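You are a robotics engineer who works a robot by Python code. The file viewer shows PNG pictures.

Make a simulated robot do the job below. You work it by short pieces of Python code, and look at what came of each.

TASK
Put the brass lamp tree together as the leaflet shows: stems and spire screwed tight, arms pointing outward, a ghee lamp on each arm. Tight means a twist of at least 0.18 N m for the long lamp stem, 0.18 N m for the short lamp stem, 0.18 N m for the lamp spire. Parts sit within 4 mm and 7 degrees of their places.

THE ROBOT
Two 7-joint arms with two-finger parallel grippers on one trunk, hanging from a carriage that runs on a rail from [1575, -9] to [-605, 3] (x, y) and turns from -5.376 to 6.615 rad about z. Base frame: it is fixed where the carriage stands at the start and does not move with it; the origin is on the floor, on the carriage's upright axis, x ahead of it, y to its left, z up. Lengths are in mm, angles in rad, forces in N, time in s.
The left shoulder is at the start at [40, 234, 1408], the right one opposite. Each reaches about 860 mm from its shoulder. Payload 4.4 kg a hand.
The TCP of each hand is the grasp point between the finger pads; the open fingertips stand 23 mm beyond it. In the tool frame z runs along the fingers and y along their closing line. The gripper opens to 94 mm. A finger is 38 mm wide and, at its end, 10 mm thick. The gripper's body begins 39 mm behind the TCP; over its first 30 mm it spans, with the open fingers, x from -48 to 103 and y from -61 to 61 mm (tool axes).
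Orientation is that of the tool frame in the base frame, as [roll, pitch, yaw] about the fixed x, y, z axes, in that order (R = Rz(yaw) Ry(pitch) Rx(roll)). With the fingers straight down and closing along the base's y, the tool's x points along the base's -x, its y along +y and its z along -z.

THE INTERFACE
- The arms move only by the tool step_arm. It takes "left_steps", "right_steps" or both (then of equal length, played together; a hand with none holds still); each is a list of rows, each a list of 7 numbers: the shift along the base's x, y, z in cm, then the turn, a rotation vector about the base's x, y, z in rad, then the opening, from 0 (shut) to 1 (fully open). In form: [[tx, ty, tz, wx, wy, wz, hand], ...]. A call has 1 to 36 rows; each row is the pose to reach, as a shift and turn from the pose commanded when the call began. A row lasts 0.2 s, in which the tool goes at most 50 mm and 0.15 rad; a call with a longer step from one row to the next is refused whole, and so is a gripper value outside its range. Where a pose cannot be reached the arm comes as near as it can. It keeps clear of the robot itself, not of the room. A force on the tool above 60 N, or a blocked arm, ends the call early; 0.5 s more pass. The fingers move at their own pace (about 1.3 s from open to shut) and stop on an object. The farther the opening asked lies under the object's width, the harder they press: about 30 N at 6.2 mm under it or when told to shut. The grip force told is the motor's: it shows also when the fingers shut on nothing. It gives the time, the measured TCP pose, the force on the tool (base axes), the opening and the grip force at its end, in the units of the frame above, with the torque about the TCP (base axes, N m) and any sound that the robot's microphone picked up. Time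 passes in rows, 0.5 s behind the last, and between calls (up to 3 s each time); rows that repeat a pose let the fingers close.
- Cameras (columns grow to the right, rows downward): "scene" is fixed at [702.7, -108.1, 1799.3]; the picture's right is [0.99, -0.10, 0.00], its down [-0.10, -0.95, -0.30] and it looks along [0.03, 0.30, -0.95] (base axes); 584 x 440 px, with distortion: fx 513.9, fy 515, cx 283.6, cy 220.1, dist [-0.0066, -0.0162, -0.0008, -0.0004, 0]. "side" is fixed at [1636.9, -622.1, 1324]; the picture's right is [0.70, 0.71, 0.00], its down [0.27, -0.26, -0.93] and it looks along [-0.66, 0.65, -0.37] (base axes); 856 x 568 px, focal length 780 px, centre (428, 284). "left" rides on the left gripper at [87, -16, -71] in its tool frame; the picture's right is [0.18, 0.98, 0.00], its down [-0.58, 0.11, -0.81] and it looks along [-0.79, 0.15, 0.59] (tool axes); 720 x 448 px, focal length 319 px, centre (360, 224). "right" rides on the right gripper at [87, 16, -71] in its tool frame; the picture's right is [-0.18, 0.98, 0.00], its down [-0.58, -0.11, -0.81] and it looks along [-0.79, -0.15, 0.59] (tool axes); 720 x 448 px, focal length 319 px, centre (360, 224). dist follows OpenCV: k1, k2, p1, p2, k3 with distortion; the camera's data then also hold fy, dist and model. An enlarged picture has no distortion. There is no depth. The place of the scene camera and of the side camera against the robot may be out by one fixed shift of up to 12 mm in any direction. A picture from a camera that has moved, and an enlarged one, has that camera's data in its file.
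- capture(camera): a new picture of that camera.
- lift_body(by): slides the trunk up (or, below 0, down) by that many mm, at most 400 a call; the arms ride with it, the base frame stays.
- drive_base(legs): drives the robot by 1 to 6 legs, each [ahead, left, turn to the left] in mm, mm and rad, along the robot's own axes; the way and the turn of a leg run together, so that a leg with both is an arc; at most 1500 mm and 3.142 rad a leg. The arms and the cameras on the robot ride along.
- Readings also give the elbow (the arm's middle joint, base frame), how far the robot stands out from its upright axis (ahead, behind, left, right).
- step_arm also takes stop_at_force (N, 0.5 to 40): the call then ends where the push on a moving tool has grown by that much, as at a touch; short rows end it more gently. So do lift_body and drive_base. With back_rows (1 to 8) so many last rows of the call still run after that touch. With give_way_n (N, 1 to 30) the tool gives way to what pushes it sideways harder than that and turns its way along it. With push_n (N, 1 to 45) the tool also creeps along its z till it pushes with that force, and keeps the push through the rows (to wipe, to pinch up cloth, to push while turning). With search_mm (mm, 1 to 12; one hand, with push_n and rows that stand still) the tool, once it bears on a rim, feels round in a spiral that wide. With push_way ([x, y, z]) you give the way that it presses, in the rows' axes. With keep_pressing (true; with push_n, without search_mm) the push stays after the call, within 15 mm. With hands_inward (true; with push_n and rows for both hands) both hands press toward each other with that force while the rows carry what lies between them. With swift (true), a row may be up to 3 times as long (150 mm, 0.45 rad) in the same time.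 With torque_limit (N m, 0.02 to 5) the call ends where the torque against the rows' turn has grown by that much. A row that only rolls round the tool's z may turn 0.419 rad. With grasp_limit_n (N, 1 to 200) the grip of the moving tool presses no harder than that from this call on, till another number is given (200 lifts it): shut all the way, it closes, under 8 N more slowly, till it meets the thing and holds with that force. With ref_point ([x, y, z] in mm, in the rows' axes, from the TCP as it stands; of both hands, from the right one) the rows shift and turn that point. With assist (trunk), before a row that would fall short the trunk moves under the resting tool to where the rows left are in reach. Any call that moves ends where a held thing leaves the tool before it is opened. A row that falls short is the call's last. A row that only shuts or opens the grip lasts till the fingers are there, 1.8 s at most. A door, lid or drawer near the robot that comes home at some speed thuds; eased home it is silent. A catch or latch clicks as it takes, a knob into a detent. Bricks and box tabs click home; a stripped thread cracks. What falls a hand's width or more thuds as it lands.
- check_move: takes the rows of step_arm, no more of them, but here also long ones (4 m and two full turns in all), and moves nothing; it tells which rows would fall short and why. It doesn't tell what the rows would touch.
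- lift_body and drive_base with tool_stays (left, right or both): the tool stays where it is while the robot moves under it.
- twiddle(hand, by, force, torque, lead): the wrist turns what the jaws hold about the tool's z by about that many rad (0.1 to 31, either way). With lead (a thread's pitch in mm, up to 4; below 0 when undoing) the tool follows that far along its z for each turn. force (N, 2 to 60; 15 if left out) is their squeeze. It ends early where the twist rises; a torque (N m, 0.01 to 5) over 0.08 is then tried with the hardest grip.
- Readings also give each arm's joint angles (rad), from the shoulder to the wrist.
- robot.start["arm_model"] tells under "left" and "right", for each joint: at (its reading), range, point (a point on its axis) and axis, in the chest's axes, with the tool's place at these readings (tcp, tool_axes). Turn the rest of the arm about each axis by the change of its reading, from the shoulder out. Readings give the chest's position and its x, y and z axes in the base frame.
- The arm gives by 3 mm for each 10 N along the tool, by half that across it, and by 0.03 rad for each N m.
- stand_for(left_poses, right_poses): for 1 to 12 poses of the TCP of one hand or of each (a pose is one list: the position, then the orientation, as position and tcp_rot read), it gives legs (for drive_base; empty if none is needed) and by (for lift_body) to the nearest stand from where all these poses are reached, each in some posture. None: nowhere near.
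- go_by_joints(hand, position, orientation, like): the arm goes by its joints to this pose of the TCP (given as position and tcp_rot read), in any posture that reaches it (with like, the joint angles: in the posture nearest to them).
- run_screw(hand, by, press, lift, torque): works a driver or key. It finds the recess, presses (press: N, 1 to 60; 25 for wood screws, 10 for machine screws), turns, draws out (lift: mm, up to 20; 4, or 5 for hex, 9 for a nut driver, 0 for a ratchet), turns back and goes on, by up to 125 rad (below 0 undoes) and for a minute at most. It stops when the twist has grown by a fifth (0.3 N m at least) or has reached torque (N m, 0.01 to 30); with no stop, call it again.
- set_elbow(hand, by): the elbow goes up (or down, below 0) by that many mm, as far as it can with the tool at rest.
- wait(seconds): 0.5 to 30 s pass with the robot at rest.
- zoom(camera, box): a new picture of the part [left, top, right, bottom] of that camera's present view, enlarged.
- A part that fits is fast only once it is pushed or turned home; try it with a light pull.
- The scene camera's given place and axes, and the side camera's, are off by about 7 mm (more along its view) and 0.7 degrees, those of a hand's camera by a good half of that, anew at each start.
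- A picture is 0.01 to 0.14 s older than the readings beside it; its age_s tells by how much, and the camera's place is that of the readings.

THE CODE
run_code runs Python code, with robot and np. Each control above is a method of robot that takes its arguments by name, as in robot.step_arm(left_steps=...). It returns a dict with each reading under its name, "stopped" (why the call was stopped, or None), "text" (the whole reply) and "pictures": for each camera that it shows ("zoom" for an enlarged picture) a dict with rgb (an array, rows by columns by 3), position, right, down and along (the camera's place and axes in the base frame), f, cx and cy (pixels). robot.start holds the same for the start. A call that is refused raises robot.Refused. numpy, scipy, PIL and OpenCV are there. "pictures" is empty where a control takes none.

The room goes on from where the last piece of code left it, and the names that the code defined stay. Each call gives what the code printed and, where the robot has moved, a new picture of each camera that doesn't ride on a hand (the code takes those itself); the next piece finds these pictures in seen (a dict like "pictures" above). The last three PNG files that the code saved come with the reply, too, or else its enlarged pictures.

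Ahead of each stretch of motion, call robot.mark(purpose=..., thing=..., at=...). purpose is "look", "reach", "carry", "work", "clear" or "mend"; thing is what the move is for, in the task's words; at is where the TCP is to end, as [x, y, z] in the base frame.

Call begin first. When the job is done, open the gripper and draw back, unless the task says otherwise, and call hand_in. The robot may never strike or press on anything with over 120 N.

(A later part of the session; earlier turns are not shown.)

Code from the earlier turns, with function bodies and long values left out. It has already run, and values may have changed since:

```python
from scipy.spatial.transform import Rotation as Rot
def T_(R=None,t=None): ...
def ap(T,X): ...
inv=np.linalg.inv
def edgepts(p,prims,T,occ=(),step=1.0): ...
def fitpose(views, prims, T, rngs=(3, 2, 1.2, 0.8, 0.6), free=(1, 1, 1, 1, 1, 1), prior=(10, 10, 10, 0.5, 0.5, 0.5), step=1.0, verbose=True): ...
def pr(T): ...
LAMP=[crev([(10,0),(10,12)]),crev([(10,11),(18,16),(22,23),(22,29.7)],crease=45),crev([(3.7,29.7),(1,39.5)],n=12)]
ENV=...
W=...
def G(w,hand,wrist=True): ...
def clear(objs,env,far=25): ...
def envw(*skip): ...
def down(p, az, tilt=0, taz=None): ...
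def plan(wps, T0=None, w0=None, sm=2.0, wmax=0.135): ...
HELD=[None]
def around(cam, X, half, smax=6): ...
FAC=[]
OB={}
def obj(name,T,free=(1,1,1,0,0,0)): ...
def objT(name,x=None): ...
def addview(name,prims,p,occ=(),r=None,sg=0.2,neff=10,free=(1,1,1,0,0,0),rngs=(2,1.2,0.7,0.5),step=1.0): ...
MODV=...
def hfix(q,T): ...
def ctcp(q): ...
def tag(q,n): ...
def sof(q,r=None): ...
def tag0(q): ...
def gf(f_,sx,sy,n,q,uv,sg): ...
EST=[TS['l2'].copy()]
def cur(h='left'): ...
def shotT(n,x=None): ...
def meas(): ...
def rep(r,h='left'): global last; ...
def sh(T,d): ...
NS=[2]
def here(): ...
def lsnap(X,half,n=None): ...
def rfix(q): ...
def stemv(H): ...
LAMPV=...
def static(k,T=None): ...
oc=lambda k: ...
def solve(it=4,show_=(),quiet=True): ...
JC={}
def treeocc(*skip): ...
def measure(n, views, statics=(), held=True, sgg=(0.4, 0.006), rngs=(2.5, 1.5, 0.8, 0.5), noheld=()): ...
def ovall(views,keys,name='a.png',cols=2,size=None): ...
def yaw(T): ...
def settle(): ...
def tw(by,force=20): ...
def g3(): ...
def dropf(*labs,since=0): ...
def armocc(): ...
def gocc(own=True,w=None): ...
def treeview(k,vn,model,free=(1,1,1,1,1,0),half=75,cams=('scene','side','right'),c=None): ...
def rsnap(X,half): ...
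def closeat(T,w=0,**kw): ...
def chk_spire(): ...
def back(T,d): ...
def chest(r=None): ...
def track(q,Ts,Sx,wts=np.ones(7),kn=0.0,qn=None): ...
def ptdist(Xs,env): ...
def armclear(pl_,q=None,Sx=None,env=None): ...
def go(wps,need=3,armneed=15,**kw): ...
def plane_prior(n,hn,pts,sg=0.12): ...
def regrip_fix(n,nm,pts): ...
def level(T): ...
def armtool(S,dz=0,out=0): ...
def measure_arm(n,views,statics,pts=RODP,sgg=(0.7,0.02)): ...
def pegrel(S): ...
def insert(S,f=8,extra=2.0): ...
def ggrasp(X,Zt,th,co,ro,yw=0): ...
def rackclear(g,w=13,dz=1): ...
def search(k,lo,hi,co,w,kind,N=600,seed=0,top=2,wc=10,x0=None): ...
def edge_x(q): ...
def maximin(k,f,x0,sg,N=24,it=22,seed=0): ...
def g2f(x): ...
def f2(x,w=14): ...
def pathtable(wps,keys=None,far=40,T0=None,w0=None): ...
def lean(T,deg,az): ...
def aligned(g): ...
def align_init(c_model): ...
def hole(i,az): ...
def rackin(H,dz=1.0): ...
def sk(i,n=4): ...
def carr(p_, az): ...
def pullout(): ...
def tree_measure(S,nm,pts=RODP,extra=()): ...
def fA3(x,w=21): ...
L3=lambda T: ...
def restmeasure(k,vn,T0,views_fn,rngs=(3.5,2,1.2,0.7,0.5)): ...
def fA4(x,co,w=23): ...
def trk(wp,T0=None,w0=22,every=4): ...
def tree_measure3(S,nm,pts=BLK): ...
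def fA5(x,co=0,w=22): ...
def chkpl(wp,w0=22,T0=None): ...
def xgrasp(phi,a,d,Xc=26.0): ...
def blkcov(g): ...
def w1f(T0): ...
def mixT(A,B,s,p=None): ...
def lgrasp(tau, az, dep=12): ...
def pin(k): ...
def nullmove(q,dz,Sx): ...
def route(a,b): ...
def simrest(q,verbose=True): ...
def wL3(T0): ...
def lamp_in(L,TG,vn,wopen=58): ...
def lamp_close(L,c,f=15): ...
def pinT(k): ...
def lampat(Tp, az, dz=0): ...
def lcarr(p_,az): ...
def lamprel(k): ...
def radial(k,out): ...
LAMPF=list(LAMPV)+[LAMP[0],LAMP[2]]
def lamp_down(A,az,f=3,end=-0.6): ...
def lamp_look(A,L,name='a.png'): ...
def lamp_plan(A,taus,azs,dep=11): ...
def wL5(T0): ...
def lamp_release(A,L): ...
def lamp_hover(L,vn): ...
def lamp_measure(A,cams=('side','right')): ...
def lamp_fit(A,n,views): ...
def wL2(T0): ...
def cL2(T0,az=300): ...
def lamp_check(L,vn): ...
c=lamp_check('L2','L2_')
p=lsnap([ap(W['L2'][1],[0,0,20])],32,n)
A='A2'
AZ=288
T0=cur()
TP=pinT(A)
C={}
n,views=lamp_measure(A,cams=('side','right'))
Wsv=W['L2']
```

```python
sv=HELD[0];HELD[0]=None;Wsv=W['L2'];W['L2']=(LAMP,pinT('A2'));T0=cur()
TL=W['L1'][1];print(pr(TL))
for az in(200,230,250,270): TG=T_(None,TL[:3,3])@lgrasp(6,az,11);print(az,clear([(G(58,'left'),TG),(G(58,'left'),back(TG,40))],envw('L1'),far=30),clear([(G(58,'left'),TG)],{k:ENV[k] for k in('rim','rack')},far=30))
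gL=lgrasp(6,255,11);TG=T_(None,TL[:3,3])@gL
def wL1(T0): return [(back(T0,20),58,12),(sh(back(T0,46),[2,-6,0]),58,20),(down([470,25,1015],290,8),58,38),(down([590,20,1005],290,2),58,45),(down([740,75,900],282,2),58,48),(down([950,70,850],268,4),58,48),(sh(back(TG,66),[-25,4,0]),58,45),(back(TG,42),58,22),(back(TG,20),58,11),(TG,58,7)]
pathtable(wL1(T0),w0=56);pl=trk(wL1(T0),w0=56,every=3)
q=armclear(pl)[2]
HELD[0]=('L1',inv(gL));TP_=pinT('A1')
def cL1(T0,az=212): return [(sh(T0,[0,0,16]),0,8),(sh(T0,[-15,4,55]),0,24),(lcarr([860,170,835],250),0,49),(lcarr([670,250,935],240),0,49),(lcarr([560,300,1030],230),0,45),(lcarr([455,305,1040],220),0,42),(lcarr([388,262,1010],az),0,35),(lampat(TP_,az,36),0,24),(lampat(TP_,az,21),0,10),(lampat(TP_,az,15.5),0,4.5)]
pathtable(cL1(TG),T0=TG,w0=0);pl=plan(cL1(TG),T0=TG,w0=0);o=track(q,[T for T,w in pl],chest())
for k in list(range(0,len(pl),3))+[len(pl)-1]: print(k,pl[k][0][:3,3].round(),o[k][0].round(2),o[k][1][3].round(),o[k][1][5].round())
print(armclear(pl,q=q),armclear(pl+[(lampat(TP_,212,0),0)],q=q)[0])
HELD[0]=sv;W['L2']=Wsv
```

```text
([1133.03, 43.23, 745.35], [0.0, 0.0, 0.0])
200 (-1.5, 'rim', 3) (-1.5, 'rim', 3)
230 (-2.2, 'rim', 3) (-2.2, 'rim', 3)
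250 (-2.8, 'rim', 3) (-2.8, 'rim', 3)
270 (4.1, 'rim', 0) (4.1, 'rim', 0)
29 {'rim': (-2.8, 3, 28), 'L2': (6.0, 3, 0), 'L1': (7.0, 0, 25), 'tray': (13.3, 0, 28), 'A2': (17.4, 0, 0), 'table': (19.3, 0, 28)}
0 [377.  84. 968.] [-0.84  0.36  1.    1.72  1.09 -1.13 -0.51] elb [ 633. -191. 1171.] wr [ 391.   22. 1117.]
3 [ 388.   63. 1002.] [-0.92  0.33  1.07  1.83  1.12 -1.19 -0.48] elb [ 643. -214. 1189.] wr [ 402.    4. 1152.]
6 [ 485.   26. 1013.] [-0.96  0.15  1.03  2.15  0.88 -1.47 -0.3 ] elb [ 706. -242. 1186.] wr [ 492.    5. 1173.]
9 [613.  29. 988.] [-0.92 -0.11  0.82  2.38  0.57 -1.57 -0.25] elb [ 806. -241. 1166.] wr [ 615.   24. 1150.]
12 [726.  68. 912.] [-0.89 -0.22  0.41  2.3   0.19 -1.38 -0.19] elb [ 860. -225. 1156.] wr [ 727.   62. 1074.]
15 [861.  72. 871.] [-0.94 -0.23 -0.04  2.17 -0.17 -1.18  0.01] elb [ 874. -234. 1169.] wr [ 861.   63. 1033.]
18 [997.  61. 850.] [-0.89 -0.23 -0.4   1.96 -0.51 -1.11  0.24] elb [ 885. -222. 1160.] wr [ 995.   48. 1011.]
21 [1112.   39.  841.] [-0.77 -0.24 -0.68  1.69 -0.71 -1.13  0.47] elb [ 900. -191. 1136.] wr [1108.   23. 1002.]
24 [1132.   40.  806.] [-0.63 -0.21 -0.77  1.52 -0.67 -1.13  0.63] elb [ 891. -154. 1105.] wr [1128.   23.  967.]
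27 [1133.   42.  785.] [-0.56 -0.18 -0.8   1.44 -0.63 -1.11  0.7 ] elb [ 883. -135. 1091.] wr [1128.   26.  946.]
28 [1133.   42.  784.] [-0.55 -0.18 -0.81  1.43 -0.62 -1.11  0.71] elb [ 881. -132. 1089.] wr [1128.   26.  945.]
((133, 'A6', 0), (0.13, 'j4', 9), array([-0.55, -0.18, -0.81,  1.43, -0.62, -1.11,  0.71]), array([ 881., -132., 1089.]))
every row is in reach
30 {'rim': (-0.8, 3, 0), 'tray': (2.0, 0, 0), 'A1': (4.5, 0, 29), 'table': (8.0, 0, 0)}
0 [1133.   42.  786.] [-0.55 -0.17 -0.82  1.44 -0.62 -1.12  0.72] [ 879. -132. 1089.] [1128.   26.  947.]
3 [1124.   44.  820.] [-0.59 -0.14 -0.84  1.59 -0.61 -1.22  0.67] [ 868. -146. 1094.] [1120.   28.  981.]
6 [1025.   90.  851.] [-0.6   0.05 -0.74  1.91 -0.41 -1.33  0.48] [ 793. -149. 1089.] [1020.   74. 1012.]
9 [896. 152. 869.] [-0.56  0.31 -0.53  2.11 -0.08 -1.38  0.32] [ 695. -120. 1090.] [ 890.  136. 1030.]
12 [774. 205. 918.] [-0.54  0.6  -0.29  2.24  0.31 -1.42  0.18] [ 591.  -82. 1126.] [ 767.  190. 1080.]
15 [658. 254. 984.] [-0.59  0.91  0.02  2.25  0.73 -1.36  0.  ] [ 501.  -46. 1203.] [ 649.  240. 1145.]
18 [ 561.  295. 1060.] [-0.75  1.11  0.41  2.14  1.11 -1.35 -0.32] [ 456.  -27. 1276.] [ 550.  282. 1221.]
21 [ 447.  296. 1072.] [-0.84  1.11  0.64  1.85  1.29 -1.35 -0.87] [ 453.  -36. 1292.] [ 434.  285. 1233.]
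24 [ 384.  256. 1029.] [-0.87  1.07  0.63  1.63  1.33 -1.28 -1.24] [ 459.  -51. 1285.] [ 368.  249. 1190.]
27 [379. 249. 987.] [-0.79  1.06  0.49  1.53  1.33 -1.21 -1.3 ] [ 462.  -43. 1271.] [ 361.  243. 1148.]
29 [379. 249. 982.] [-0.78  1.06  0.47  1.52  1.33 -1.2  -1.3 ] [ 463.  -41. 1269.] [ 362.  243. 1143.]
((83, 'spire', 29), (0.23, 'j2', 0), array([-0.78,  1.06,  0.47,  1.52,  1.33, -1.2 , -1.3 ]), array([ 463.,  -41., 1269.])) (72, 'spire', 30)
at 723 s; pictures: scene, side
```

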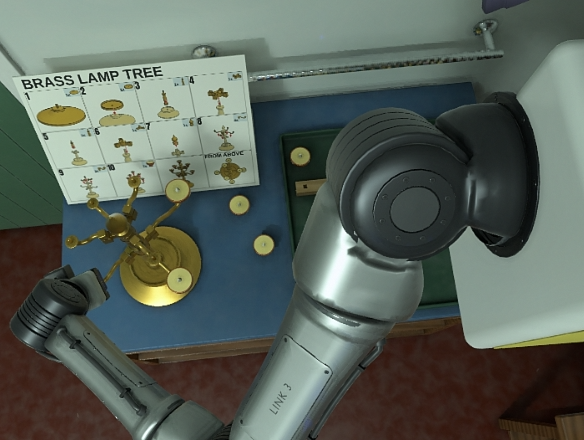

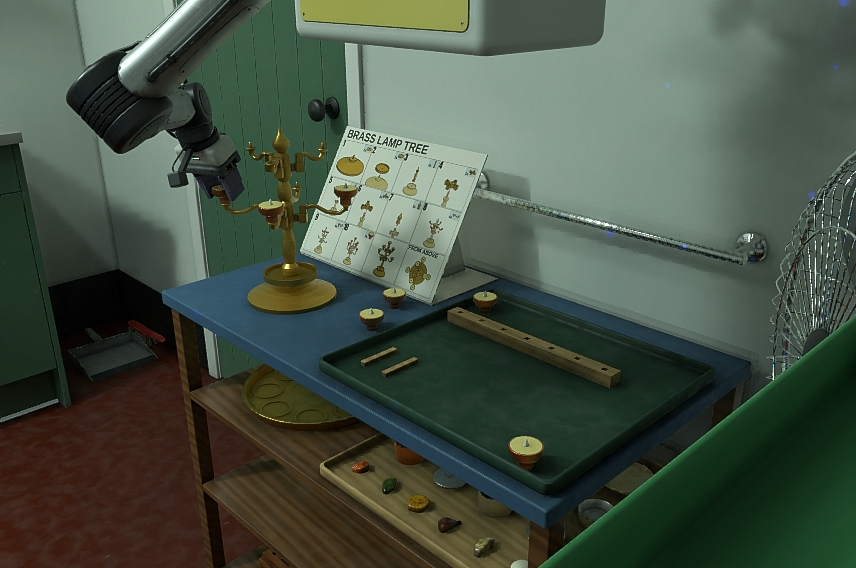

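```python
gL=lgrasp(3,270,9.5)@T_(None,[-5,0,0]);TG=T_(None,TL[:3,3])@gL
print(clear([(G(58,'left'),TG)],{k:ENV[k] for k in('rim','rack','tray')},far=30))
def wL1(T0): return [(back(T0,20),58,12),(sh(back(T0,46),[2,-6,0]),58,20),(down([470,25,1015],290,8),58,38),(down([590,25,1008],288,2),58,45),(down([740,105,900],282,0),58,48),(down([950,100,850],274,2),58,48),(sh(back(TG,66),[-25,8,0]),58,45),(back(TG,42),58,22),(back(TG,20),58,11),(TG,58,7)]
lamp_release('A2','L2')
wp=wL1(cur());pathtable(wp)
robot.mark(purpose='reach',thing='fourth ghee lamp',at=L3(TG))
r=go(wp,armneed=50,need=4)
c=lamp_check('L1','L1_')
```

```text
(8.5, 'rim', 0)
t 724.0 stop: None | pos [376.3  87.3 965.4] F [0.4 0.5 0.1] M [ 0.01  0.01 -0.02] w 56.1 gf 0.0 q [-0.83  0.36  0.99  1.71  1.09 -1.12 -0.52] elb [ 633. -190. 1172.]
released: foot in pin frame [ 0.11  1.43 -0.16] tilt 1.7
30 {'L2': (5.8, 3, 0), 'L1': (7.0, 0, 26), 'rim': (8.5, 0, 29), 'tray': (16.0, 0, 29), 'A2': (17.4, 0, 0), 'table': (22.0, 0, 29), 'A7': (24.7, 8, 1)}
arm (133, 'A6', 0) (0.13, 'j4', 10) [-0.52 -0.18 -0.83  1.43 -0.57 -1.19  0.97] [ 882. -120. 1083.]
rows 30 clear grip (5.8, 'L2', 3, 0) held (99,)
t 730.6 stop: None | pos [1133.1   47.5  784.7] F [ 0.  -0.1 -0.6] M [0.02 0.01 0.01] w 58.0 gf 0.1 q [-0.45 -0.13 -0.92  1.42 -0.5  -1.23  1.05] elb [ 868. -108. 1075.]
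   off [-0.07 -0.38 -0.21] [-0.15 -0.15  0.11]
bad [('L1_left', 6.9)]
left [-1.52  4.8  -4.47] [-0.05 -0.35  0.03] sd [0.07 0.1  0.09] [0.03 0.03 0.02]
oL1_ ([1133.56, 43.11, 745.72], [0.0, -0.0, 0.0]) [0.13 0.14 0.16]
l76 [-0.01  0.03 -0.93] [0.23 0.32 0.31]
tcp ([1133.0, 47.43, 784.4], [-179.95, 2.95, -89.97])
bowl in tool [ 4.96 -0.55 12.14]
at 731 s; pictures: scene, side, b.png, a.png
```

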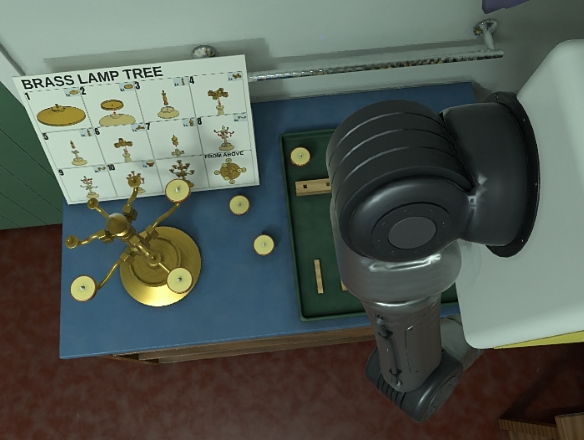

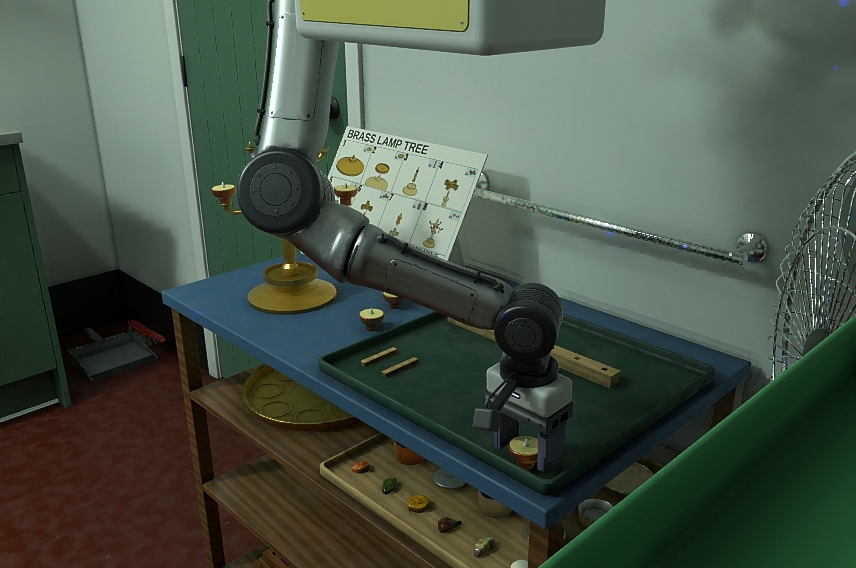

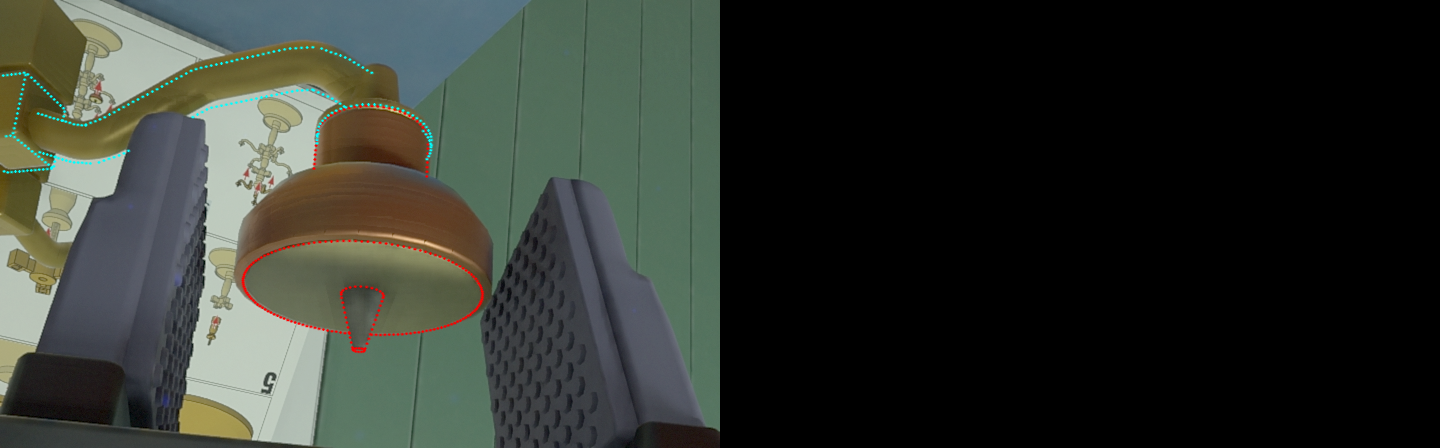

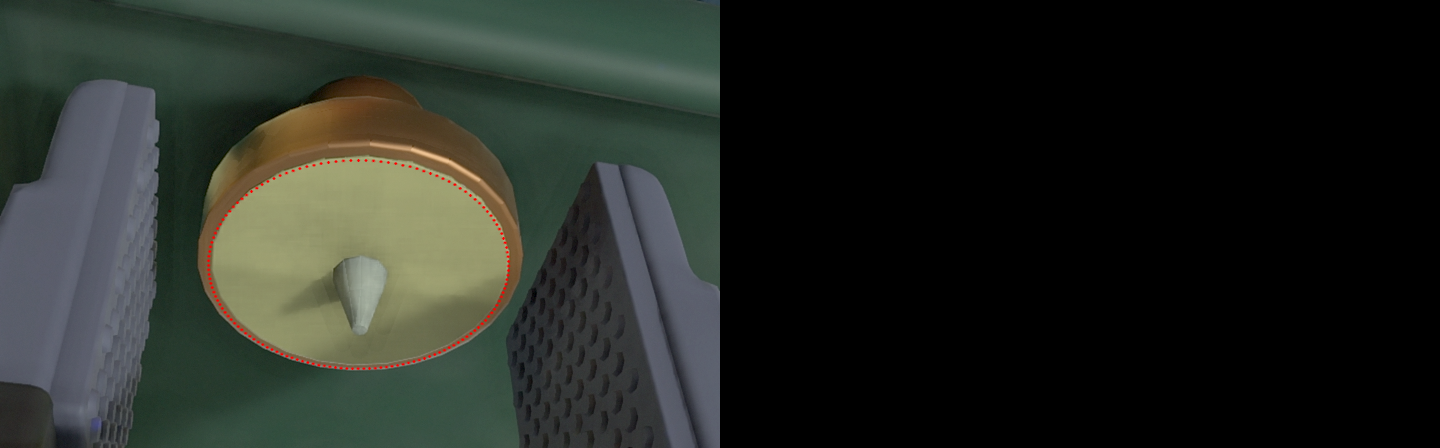

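```python
def lamp_hold(L):
    MODV[L]=LAMPF;p=hfix(around('left',[ap(W[L][1],[0,0,20])],32),cur());p['cam']='left'
    T=fitpose([(p,gocc(True))],LAMPF,W[L][1],free=(1,1,1,1,1,0),prior=(1.2,1.2,1.2,.008,.008,.008),rngs=(2,1.2,0.7,0.5),verbose=False)
    print('shift in hand',(T[:3,3]-W[L][1][:3,3]).round(2),pr(T)[1]);W[L]=(LAMP,T);HELD[0]=(L,inv(cur())@T);ovall([p],[L])
lamp_close('L1',c);lamp_hold('L1')
A='A1';AZ=210;T0=cur();TP=pinT(A)
wp=[(sh(T0,[0,2,16]),0,8),(sh(T0,[-15,8,55]),0,24),(lcarr([860,170,835],258),0,49),(lcarr([670,250,935],244),0,49),(lcarr([560,300,1030],230),0,45),(lcarr([455,305,1040],219),0,42),(lcarr([388,262,1010],AZ),0,35),(lampat(TP,AZ,36),0,24),(lampat(TP,AZ,21),0,10),(lampat(TP,AZ,15.5),0,4.5)]
pathtable(wp);pl=trk(wp,w0=0,every=6);print(clear([(G(56,'left'),lampat(TP,AZ,0))],envw('L1','A1'),far=40),armclear(pl+[(lampat(TP,AZ,0),0)])[0])
```

```text
t 732.0 stop: None | pos [1133.1   47.8  784.7] F [ 0.7 -0.9  0.5] M [ 0.01  0.02 -0.01] w 42.2 gf 14.4 q [-0.45 -0.13 -0.92  1.42 -0.5  -1.23  1.05] elb [ 867. -104. 1071.]
shift in hand [ 0.31 -1.61  1.39] [0.33, -0.03, 0.0]
30 {'rim': (3.5, 1, 0), 'tray': (3.6, 0, 0), 'A1': (4.5, 0, 29), 'table': (9.6, 0, 0), 'A5': (24.8, 3, 21)}
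0 [1133.   48.  786.] [-0.46 -0.13 -0.92  1.43 -0.5  -1.24  1.05] elb [ 866. -103. 1072.] wr [1133.   39.  948.]
6 [1027.   98.  851.] [-0.49  0.11 -0.83  1.9  -0.32 -1.45  0.8 ] elb [ 776. -112. 1070.] wr [1027.   90. 1013.]
12 [776. 212. 917.] [-0.42  0.7  -0.43  2.22  0.36 -1.46  0.43] elb [ 564.  -40. 1132.] wr [ 774.  205. 1079.]
18 [ 565.  301. 1059.] [-0.83  1.3   0.36  2.13  1.15 -1.23 -0.19] elb [ 435.   13. 1329.] wr [ 560.  295. 1221.]
24 [ 390.  260. 1028.] [-0.9   1.11  0.6   1.66  1.3  -1.25 -1.2 ] elb [ 452.  -43. 1298.] wr [ 382.  258. 1190.]
29 [385. 253. 981.] [-0.8   1.12  0.42  1.56  1.3  -1.16 -1.24] elb [ 455.  -32. 1285.] wr [ 376.  252. 1143.]
((82, 'spire', 29), (0.23, 'j1', 22), array([-0.8 ,  1.12,  0.42,  1.56,  1.3 , -1.16, -1.24]), array([ 455.,  -32., 1285.]))
every row is in reach
(28.3, 'A7', 7) (71, 'spire', 30)
at 732 s; pictures: scene, side, a.png
```

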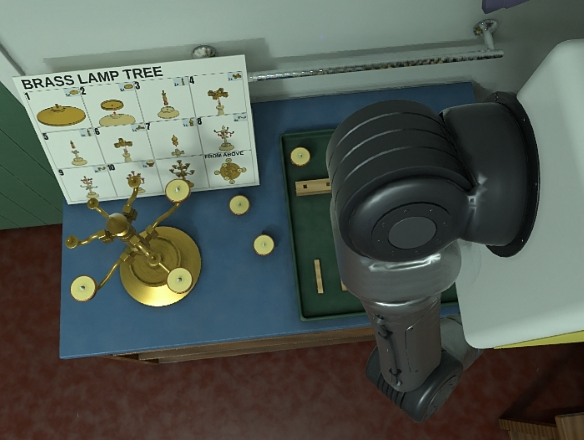

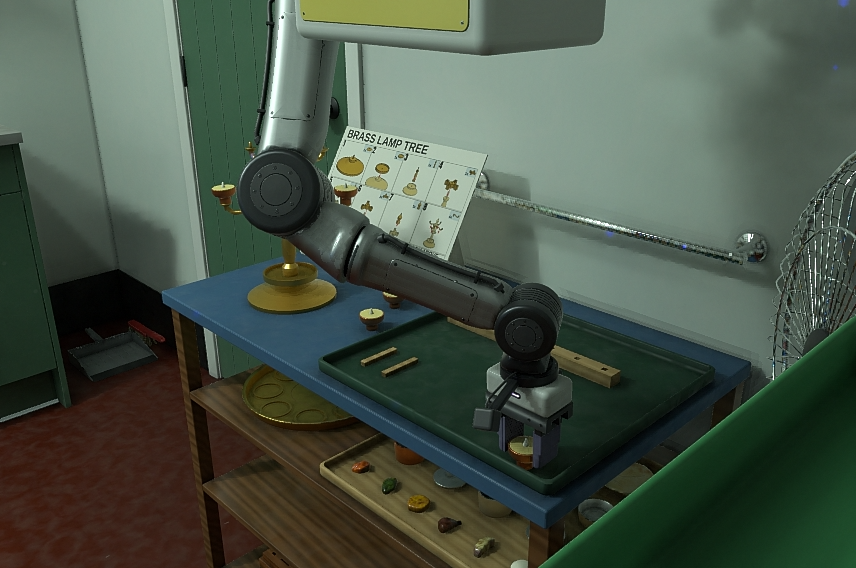

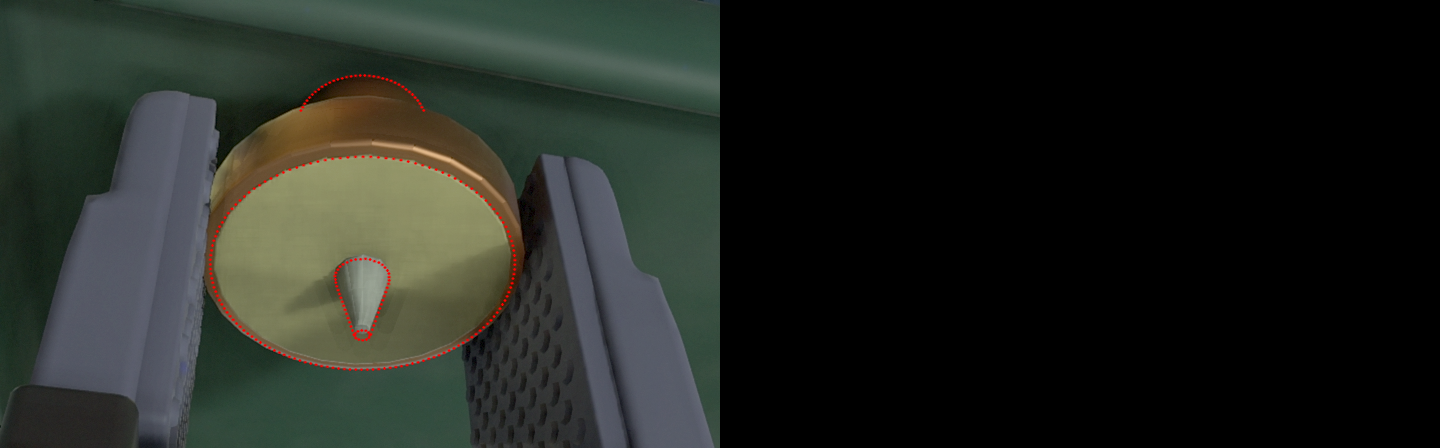

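```python
n='l%d'%NS[0]
FAC[:]=[f for f in FAC if not(f[3]=='L1_left' and n in f[0])];JC.clear();solve(3,['oL1_',n]);EST[0]=shotT(n)
print([ (a.V.min(0).round(2),a.V.max(0).round(2)) for a in LAMPV])
T=objT('L1_');g=inv(cur())@T;g[1,3]-=ap(g,[0,0,26.3])[1];T=cur()@g;W['L1']=(LAMP,T)
p=hfix(around('left',[ap(T,[0,0,20])],32),cur());p['cam']='left'
T2=fitpose([(p,gocc(True))],LAMPF,T,free=(1,1,1,1,1,0),prior=(.6,.6,.6,.008,.008,.008),rngs=(0.6,0.5,0.4),verbose=True)
print('shift',(T2[:3,3]-T[:3,3]).round(2),pr(T2));ovall([p],['L1'],'b.png');W['L1']=(LAMP,T2);HELD[0]=('L1',inv(cur())@T2);ovall([p],['L1'])
```

```text
bad []
left [-1.52  4.8  -4.49] [-0.04 -0.35  0.03] sd [0.07 0.1  0.09] [0.03 0.03 0.02]
oL1_ ([1133.55, 43.14, 745.62], [0.0, -0.0, 0.0]) [0.14 0.15 0.16]
l76 [-0.  0. -0.] [0.45 0.45 0.45]
[(array([-10., -10.,   0.]), array([10., 10., 12.])), (array([-21.9, -21.9,  11. ]), array([21.9, 21.9, 29.7])), (array([-20.08, -20.08,  29.73]), array([20.08, 20.08, 29.75])), (array([-3.7, -3.7, 29.7]), array([ 3.7,  3.7, 39.5]))]
  fit n [214] med [0.07] sd [0.07 0.2  0.22] [0.22 0.33 0.  ]
shift [ 0.05  0.   -0.1 ] ([1133.07, 43.14, 745.52], [-0.01, -0.26, 0.0])
at 732 s; pictures: b.png, a.png
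```

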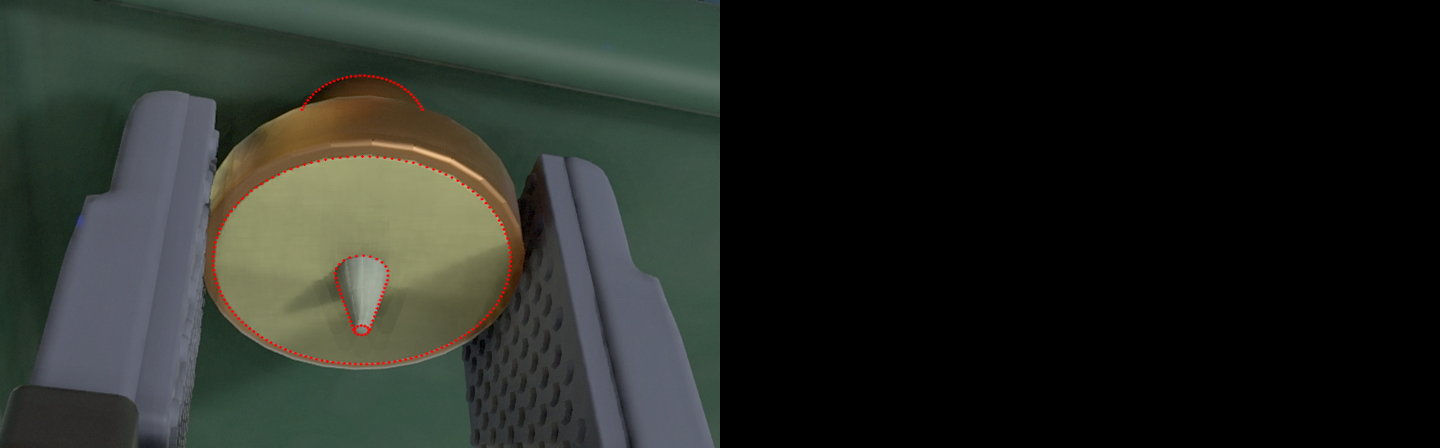

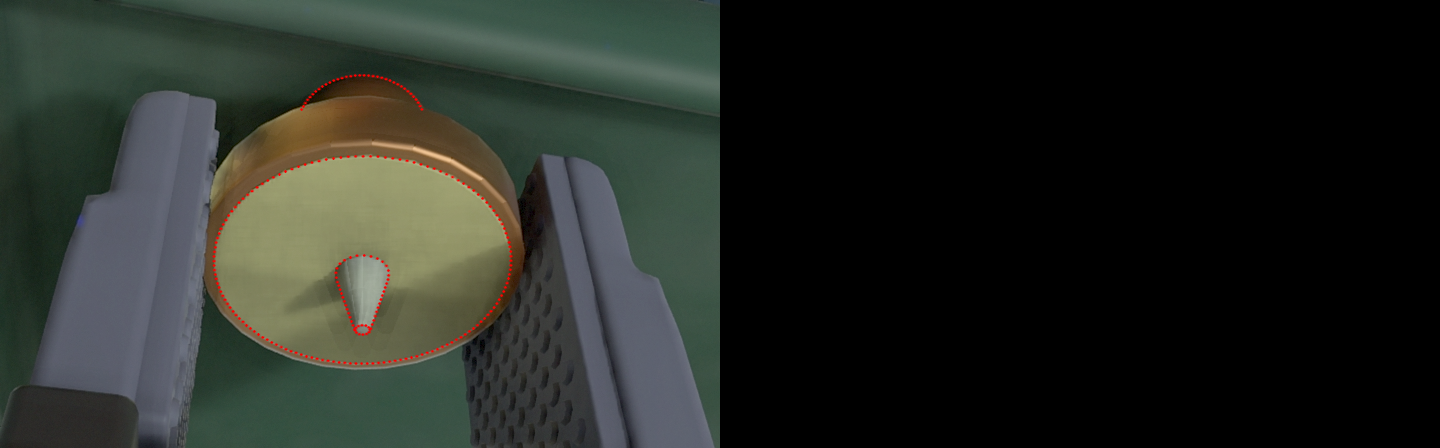

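```python
def lamp_fit(A,n,views):
    L,g=HELD[0];hn=L+n;fr=(1,1,1,1,1,0);obj(hn,cur()@g,fr)
    def f(s,x):
        D=inv(shotT(n,s))@objT(hn,x);return np.r_[(D[:3,3]-g[:3,3])/0.4,Rot.from_matrix(D[:3,:3]@g[:3,:3].T).as_rotvec()/0.01]
    FAC.append(([n,'o'+hn],f,2,'grip'))
    for q in views:
        lf=q['cam']=='left';oc=gocc(lf)+treeocc(L)
        if len(edgepts(q,LAMPF,W[L][1],oc)[0])>=70: addview(hn,LAMPF,q,oc,free=fr,rngs=(0.7,0.5,0.4) if lf else (2,1.2,0.7,0.5),sg=0.2 if lf else 0.3)
        oc=gocc(lf)+treeocc(A)
        if len(edgepts(q,MODV[A],W[A][1],oc)[0])>=60: addview(A+'F',MODV[A],q,oc,rngs=(2.5,1.5,0.8,0.5),sg=0.3)
    solve(4,['o'+hn,n]);EST[0]=shotT(n);T=objT(hn);HELD[0]=(L,inv(cur())@T);W[L]=(LAMP,T);W[A]=(W[A][0],objT(A+'F'))
    ovall(views,[L,A]);return lamprel(A)
T0=cur()
wp=[(sh(T0,[0,2,16]),0,8),(sh(T0,[-15,8,55]),0,24),(lcarr([860,170,835],258),0,49),(lcarr([670,250,935],244),0,49),(lcarr([560,305,1030],230),0,45),(lcarr([455,310,1040],219),0,42),(lcarr([386,264,1010],AZ),0,35),(lampat(TP,AZ,36),0,24),(lampat(TP,AZ,21),0,10),(lampat(TP,AZ,15.5),0,4.5)]
robot.mark(purpose='carry',thing='fourth ghee lamp onto a lower arm',at=L3(lampat(TP,AZ,0)))
r=go(wp,armneed=50)
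n,views=lamp_measure(A,cams=('side','right'));D=lamp_fit(A,n,views)
```

```text
arm (84, 'spire', 29) (0.23, 'j1', 22) [-0.81  1.11  0.44  1.56  1.3  -1.16 -1.25] [ 455.  -35. 1284.]
rows 30 clear grip (8.6, 'rim', 0, 0) held (4.5, 'A1', 0, 29)
t 738.7 stop: None | pos [382.8 251.2 983.3] F [-0.1  0.1  1. ] M [ 0.03 -0.02  0.01] w 42.2 gf 14.7 q [-0.74  1.03  0.47  1.56  1.23 -1.25 -1.29] elb [ 467.  -39. 1261.]
   off [-1.01 -0.11 -0.1 ] [-0.02 -0.04 -0.05]
bad [('A1Fright', 3.5)]
left [-1.52  4.8  -4.49] [-0.04 -0.35  0.03] sd [0.07 0.1  0.09] [0.03 0.03 0.02]
oL1l77 ([380.23, 248.83, 944.23], [0.58, -1.19, -60.05]) [0.24 0.21 0.17]
l77 [-0.2  -0.04  0.44] [0.23 0.2  0.23]
lamp foot in pin frame [ 0.38  0.55 15.88] tilt [-0.19  0.19]
at 739 s; pictures: scene, side, a.png
```

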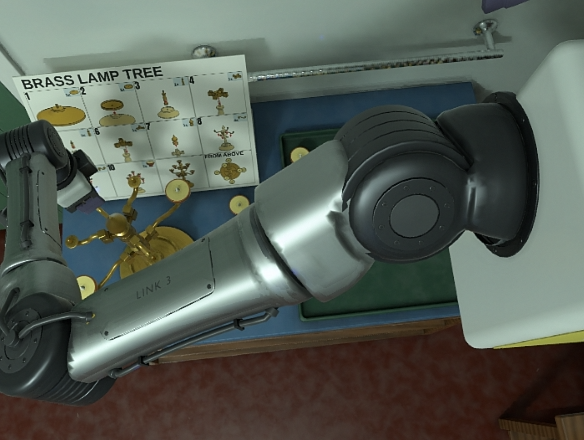

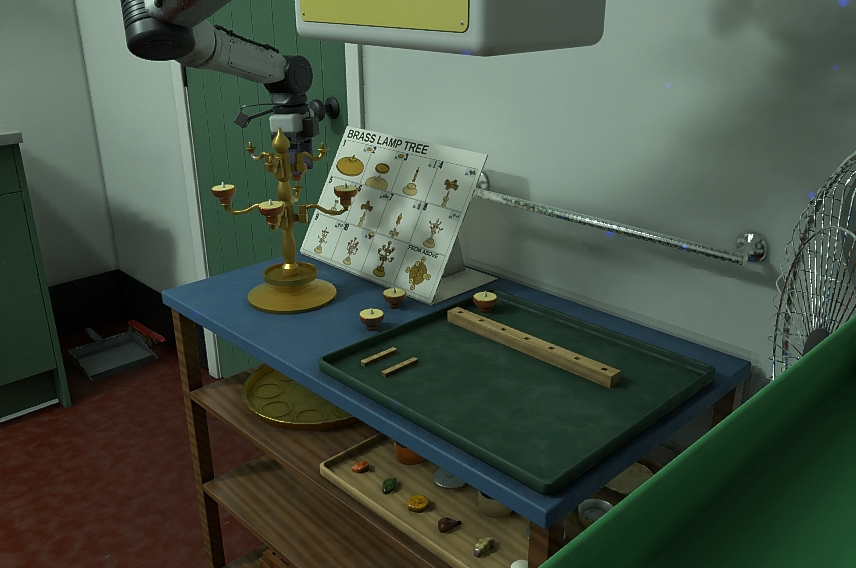

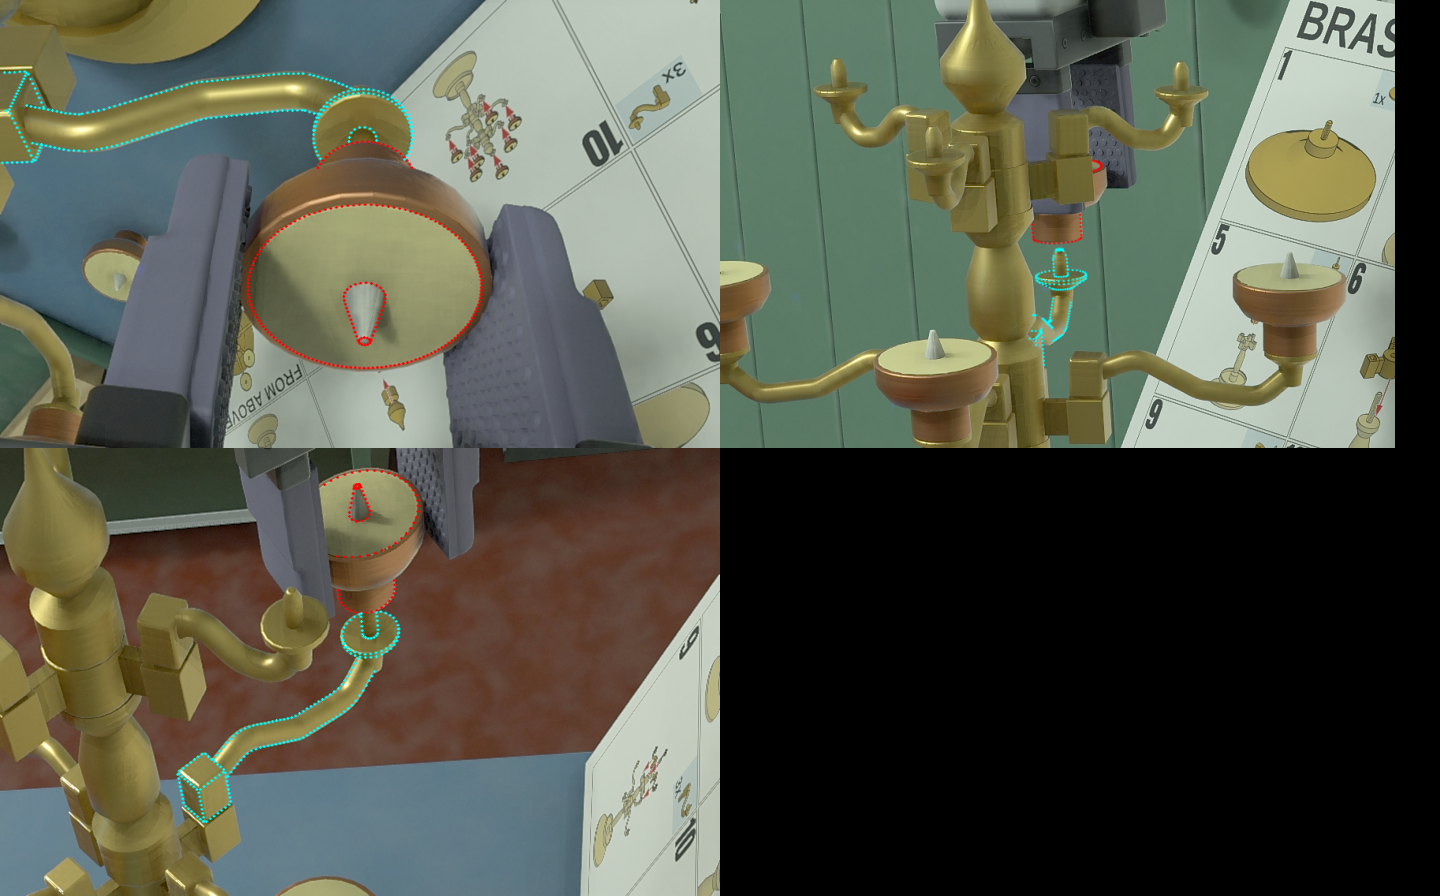

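```python
r=lamp_down(A,AZ);vs=lamp_look(A,'L1')
sv=HELD[0];HELD[0]=None;Wsv=W['L1'];W['L1']=(LAMP,pinT('A1'));T0=cur()
TL=W['L6'][1];print(pr(TL),[k for k in OB if k.startswith('L') and len(k)<4])
for tau,az in((0,270),(10,290),(12,320),(15,320),(15,340)): TG=T_(None,TL[:3,3])@lgrasp(tau,az,11);print(tau,az,[clear([(G(58,'left'),TG),(G(58,'left'),back(TG,40)),(G(58,'left'),back(TG,70))],{k:v},far=50) for k,v in envw('L6').items() if k in('leaflet','L5','A3','L7','base','rim')])
for A_ in('A7','A5','A6'): print(A_);lamp_plan(A_,(14,),(270,290,310,330,350))
HELD[0]=sv;W['L1']=Wsv
```

```text
arm (65, 'spire', 11) (0.41, 'j1', 0) [-0.7   1.03  0.41  1.53  1.22 -1.23 -1.29] [ 469.  -37. 1253.]
rows 11 clear grip (99,) held (99,)
t 741.0 stop: None | pos [385.4 251.6 966.7] F [-0.4  0.4  0.9] M [-0.03 -0.02 -0.02] w 42.2 gf 14.6 q [-0.69  1.03  0.4   1.52  1.22 -1.23 -1.29] elb [ 468.  -34. 1253.]
   off [ 1.04 -0.29  0.23] [-0.18  0.15 -0.11]
lamp foot in pin frame [-0.28 -0.12 -0.53] tilt [ 0.01 -0.07]
([635.17, 273.5, 739.61], [0.0, 0.0, 0.0]) ['L7', 'L4', 'L1_', 'L2_', 'L3_', 'L5_']
0 270 [(50, None, None), (32.1, 'leaflet', 0), (50, None, None), (33.1, 'A3', 12), (21.3, 'L5', 12), (47.6, 'L7', 6)]
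10 290 [(48.7, 'rim', 4), (21.9, 'leaflet', 3), (50, None, None), (38.8, 'A3', 12), (26.5, 'L5', 12), (34.6, 'L7', 10)]
12 320 [(48.9, 'rim', 6), (13.1, 'leaflet', 3), (50, None, None), (50, None, None), (42.0, 'L5', 12), (41.7, 'L7', 0)]
15 320 [(46.9, 'rim', 6), (13.5, 'leaflet', 3), (50, None, None), (50, None, None), (48.5, 'L5', 12), (39.8, 'L7', 0)]
15 340 [(47.4, 'rim', 6), (13.1, 'leaflet', 3), (50, None, None), (50, None, None), (50, None, None), (28.7, 'L7', 1)]
A7
14 [(270, 23.1, 'spire'), (290, 23.9, 'spire'), (310, 18.6, 'spire'), (330, 24.8, 'spire'), (350, 30, None)]
A5
14 [(270, 30, None), (290, 27.3, 'spire'), (310, 19.6, 'spire'), (330, 23.2, 'spire'), (350, 23.9, 'spire')]
A6
14 [(270, 19.6, 'spire'), (290, 30, None), (310, 30, None), (330, 30, None), (350, 22.4, 'spire')]
at 741 s; pictures: scene, side, a.png
```

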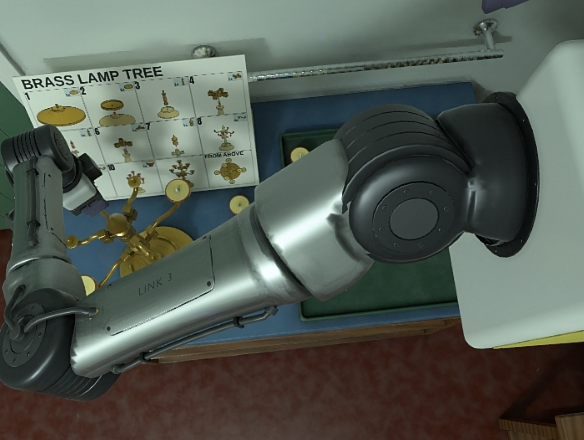

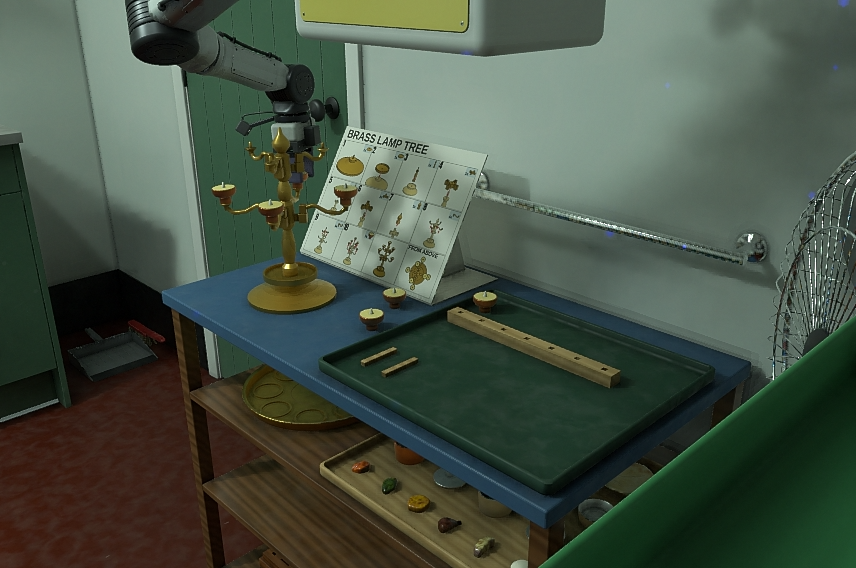

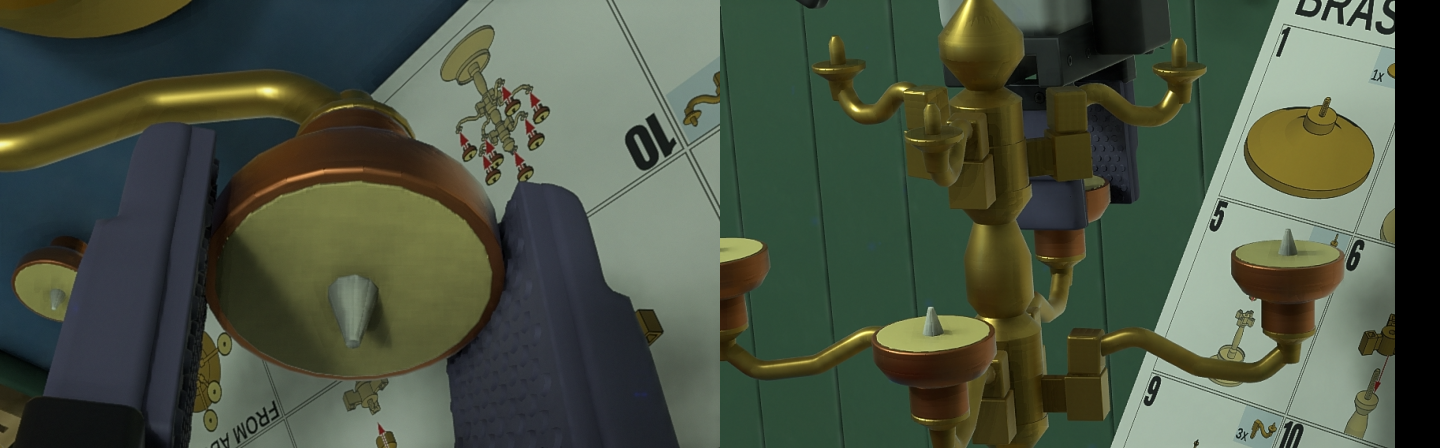

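```python
sv=HELD[0];HELD[0]=None;Wsv=W['L1'];W['L1']=(LAMP,pinT('A1'));T0=cur()
gL=lgrasp(14,298,11);TG=T_(None,TL[:3,3])@gL
def wL6(T0): return [(back(T0,20),58,12),(sh(back(T0,52),[-2,6,0]),58,22),(down([440,320,1065],225,3),58,40),(down([570,315,1055],250,6),58,45),(down([680,275,965],280,12),58,45),(down([672,252,875],296,14),58,40),(back(TG,52),58,30),(back(TG,22),58,14),(TG,58,7)]
pathtable(wL6(T0),w0=56);pl=trk(wL6(T0),w0=56,every=3)
q=armclear(pl)[2]
HELD[0]=('L6',inv(gL));TP_=pinT('A7')
def cL6(T0,az=290): return [(sh(T0,[0,0,16]),0,8),(sh(T0,[12,-12,60]),0,24),(lcarr([660,215,900],298),0,42),(lcarr([620,165,1000],298),0,42),(lcarr([530,95,1066],296),0,40),(lcarr([425,95,1070],az+2),0,38),(sh(lampat(TP_,az,36),[2,-12,0]),0,24),(lampat(TP_,az,21),0,10),(lampat(TP_,az,15.5),0,4.5)]
pathtable(cL6(TG),T0=TG,w0=0);pl=plan(cL6(TG),T0=TG,w0=0);o=track(q,[T for T,w in pl],chest())
for k in list(range(0,len(pl),3))+[len(pl)-1]: print(k,pl[k][0][:3,3].round(),o[k][0].round(2),o[k][1][3].round(),o[k][1][5].round())
print(armclear(pl,q=q))
HELD[0]=sv;W['L1']=Wsv
```

```text
24 {'L1': (5.7, 0, 0), 'L6': (7.1, 0, 20), 'table': (11.2, 0, 23), 'A1': (18.8, 3, 0), 'leaflet': (19.0, 3, 23), 'A5': (20.6, 3, 6)}
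0 [384. 251. 971.] [-0.71  1.03  0.42  1.53  1.22 -1.23 -1.29] elb [ 468.  -38. 1254.] wr [ 374.  250. 1132.]
3 [ 385.  260. 1015.] [-0.78  1.06  0.55  1.62  1.25 -1.32 -1.23] elb [ 462.  -42. 1271.] wr [ 375.  259. 1177.]
6 [ 456.  316. 1061.] [-0.67  1.11  0.49  1.83  1.2  -1.41 -0.67] elb [ 455.  -14. 1273.] wr [ 450.  309. 1223.]
9 [ 576.  311. 1045.] [-0.55  0.99  0.28  2.14  0.97 -1.45  0.06] elb [ 479.  -20. 1226.] wr [ 571.  293. 1206.]
12 [664. 280. 974.] [-0.51  0.69  0.05  2.22  0.52 -1.45  0.52] elb [ 556.  -59. 1144.] wr [ 668.  248. 1133.]
15 [667. 255. 872.] [-0.54  0.46  0.01  1.99  0.25 -1.23  0.69] elb [ 627.  -93. 1106.] wr [ 683.  220. 1029.]
18 [640. 264. 810.] [-0.46  0.44  0.    1.74  0.25 -1.07  0.67] elb [ 636.  -72. 1093.] wr [659. 229. 967.]
21 [637. 269. 784.] [-0.42  0.42 -0.02  1.63  0.25 -1.    0.65] elb [ 642.  -58. 1085.] wr [656. 235. 941.]
23 [637. 271. 778.] [-0.4   0.42 -0.03  1.6   0.25 -0.98  0.64] elb [ 644.  -55. 1084.] wr [655. 236. 935.]
((62, 'L3', 23), (0.29, 'j4', 12), array([-0.4 ,  0.42, -0.03,  1.6 ,  0.25, -0.98,  0.64]), array([ 644.,  -55., 1084.]))
every row is in reach
24 {'table': (2.2, 0, 0), 'A7': (4.5, 0, 23), 'leaflet': (23.2, 3, 0)}
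0 [637. 271. 780.] [-0.41  0.42 -0.02  1.61  0.25 -0.99  0.64] [ 643.  -55. 1084.] [655. 236. 937.]
3 [642. 266. 813.] [-0.46  0.44 -0.    1.75  0.25 -1.08  0.67] [ 636.  -71. 1093.] [660. 231. 971.]
6 [657. 227. 907.] [-0.65  0.48  0.09  2.13  0.27 -1.28  0.74] [ 619. -123. 1127.] [ 676.  192. 1064.]
9 [ 632.  175. 1011.] [-0.92  0.55  0.36  2.45  0.44 -1.38  0.76] [ 586. -179. 1197.] [ 650.  141. 1169.]
12 [ 562.  116. 1081.] [-1.07  0.35  0.85  2.51  0.8  -1.44  0.36] [ 638. -240. 1227.] [ 580.   81. 1239.]
15 [ 464.   92. 1107.] [-0.94  0.33  1.17  2.28  1.01 -1.59 -0.04] [ 641. -220. 1196.] [ 479.   56. 1264.]
18 [ 395.  124. 1100.] [-0.86  0.5   1.16  2.03  1.06 -1.58 -0.15] [ 585. -178. 1197.] [ 405.   89. 1257.]
21 [ 381.  148. 1081.] [-0.81  0.56  1.09  1.94  1.03 -1.55 -0.15] [ 570. -157. 1191.] [ 390.  112. 1239.]
23 [ 381.  148. 1076.] [-0.81  0.55  1.08  1.93  1.03 -1.54 -0.16] [ 571. -156. 1190.] [ 390.  113. 1234.]
((62, 'L3', 0), (-0.0, 'j4', 11), array([-0.81,  0.55,  1.08,  1.93,  1.03, -1.54, -0.16]), array([ 571., -156., 1190.]))
at 744 s; pictures: scene, side
```

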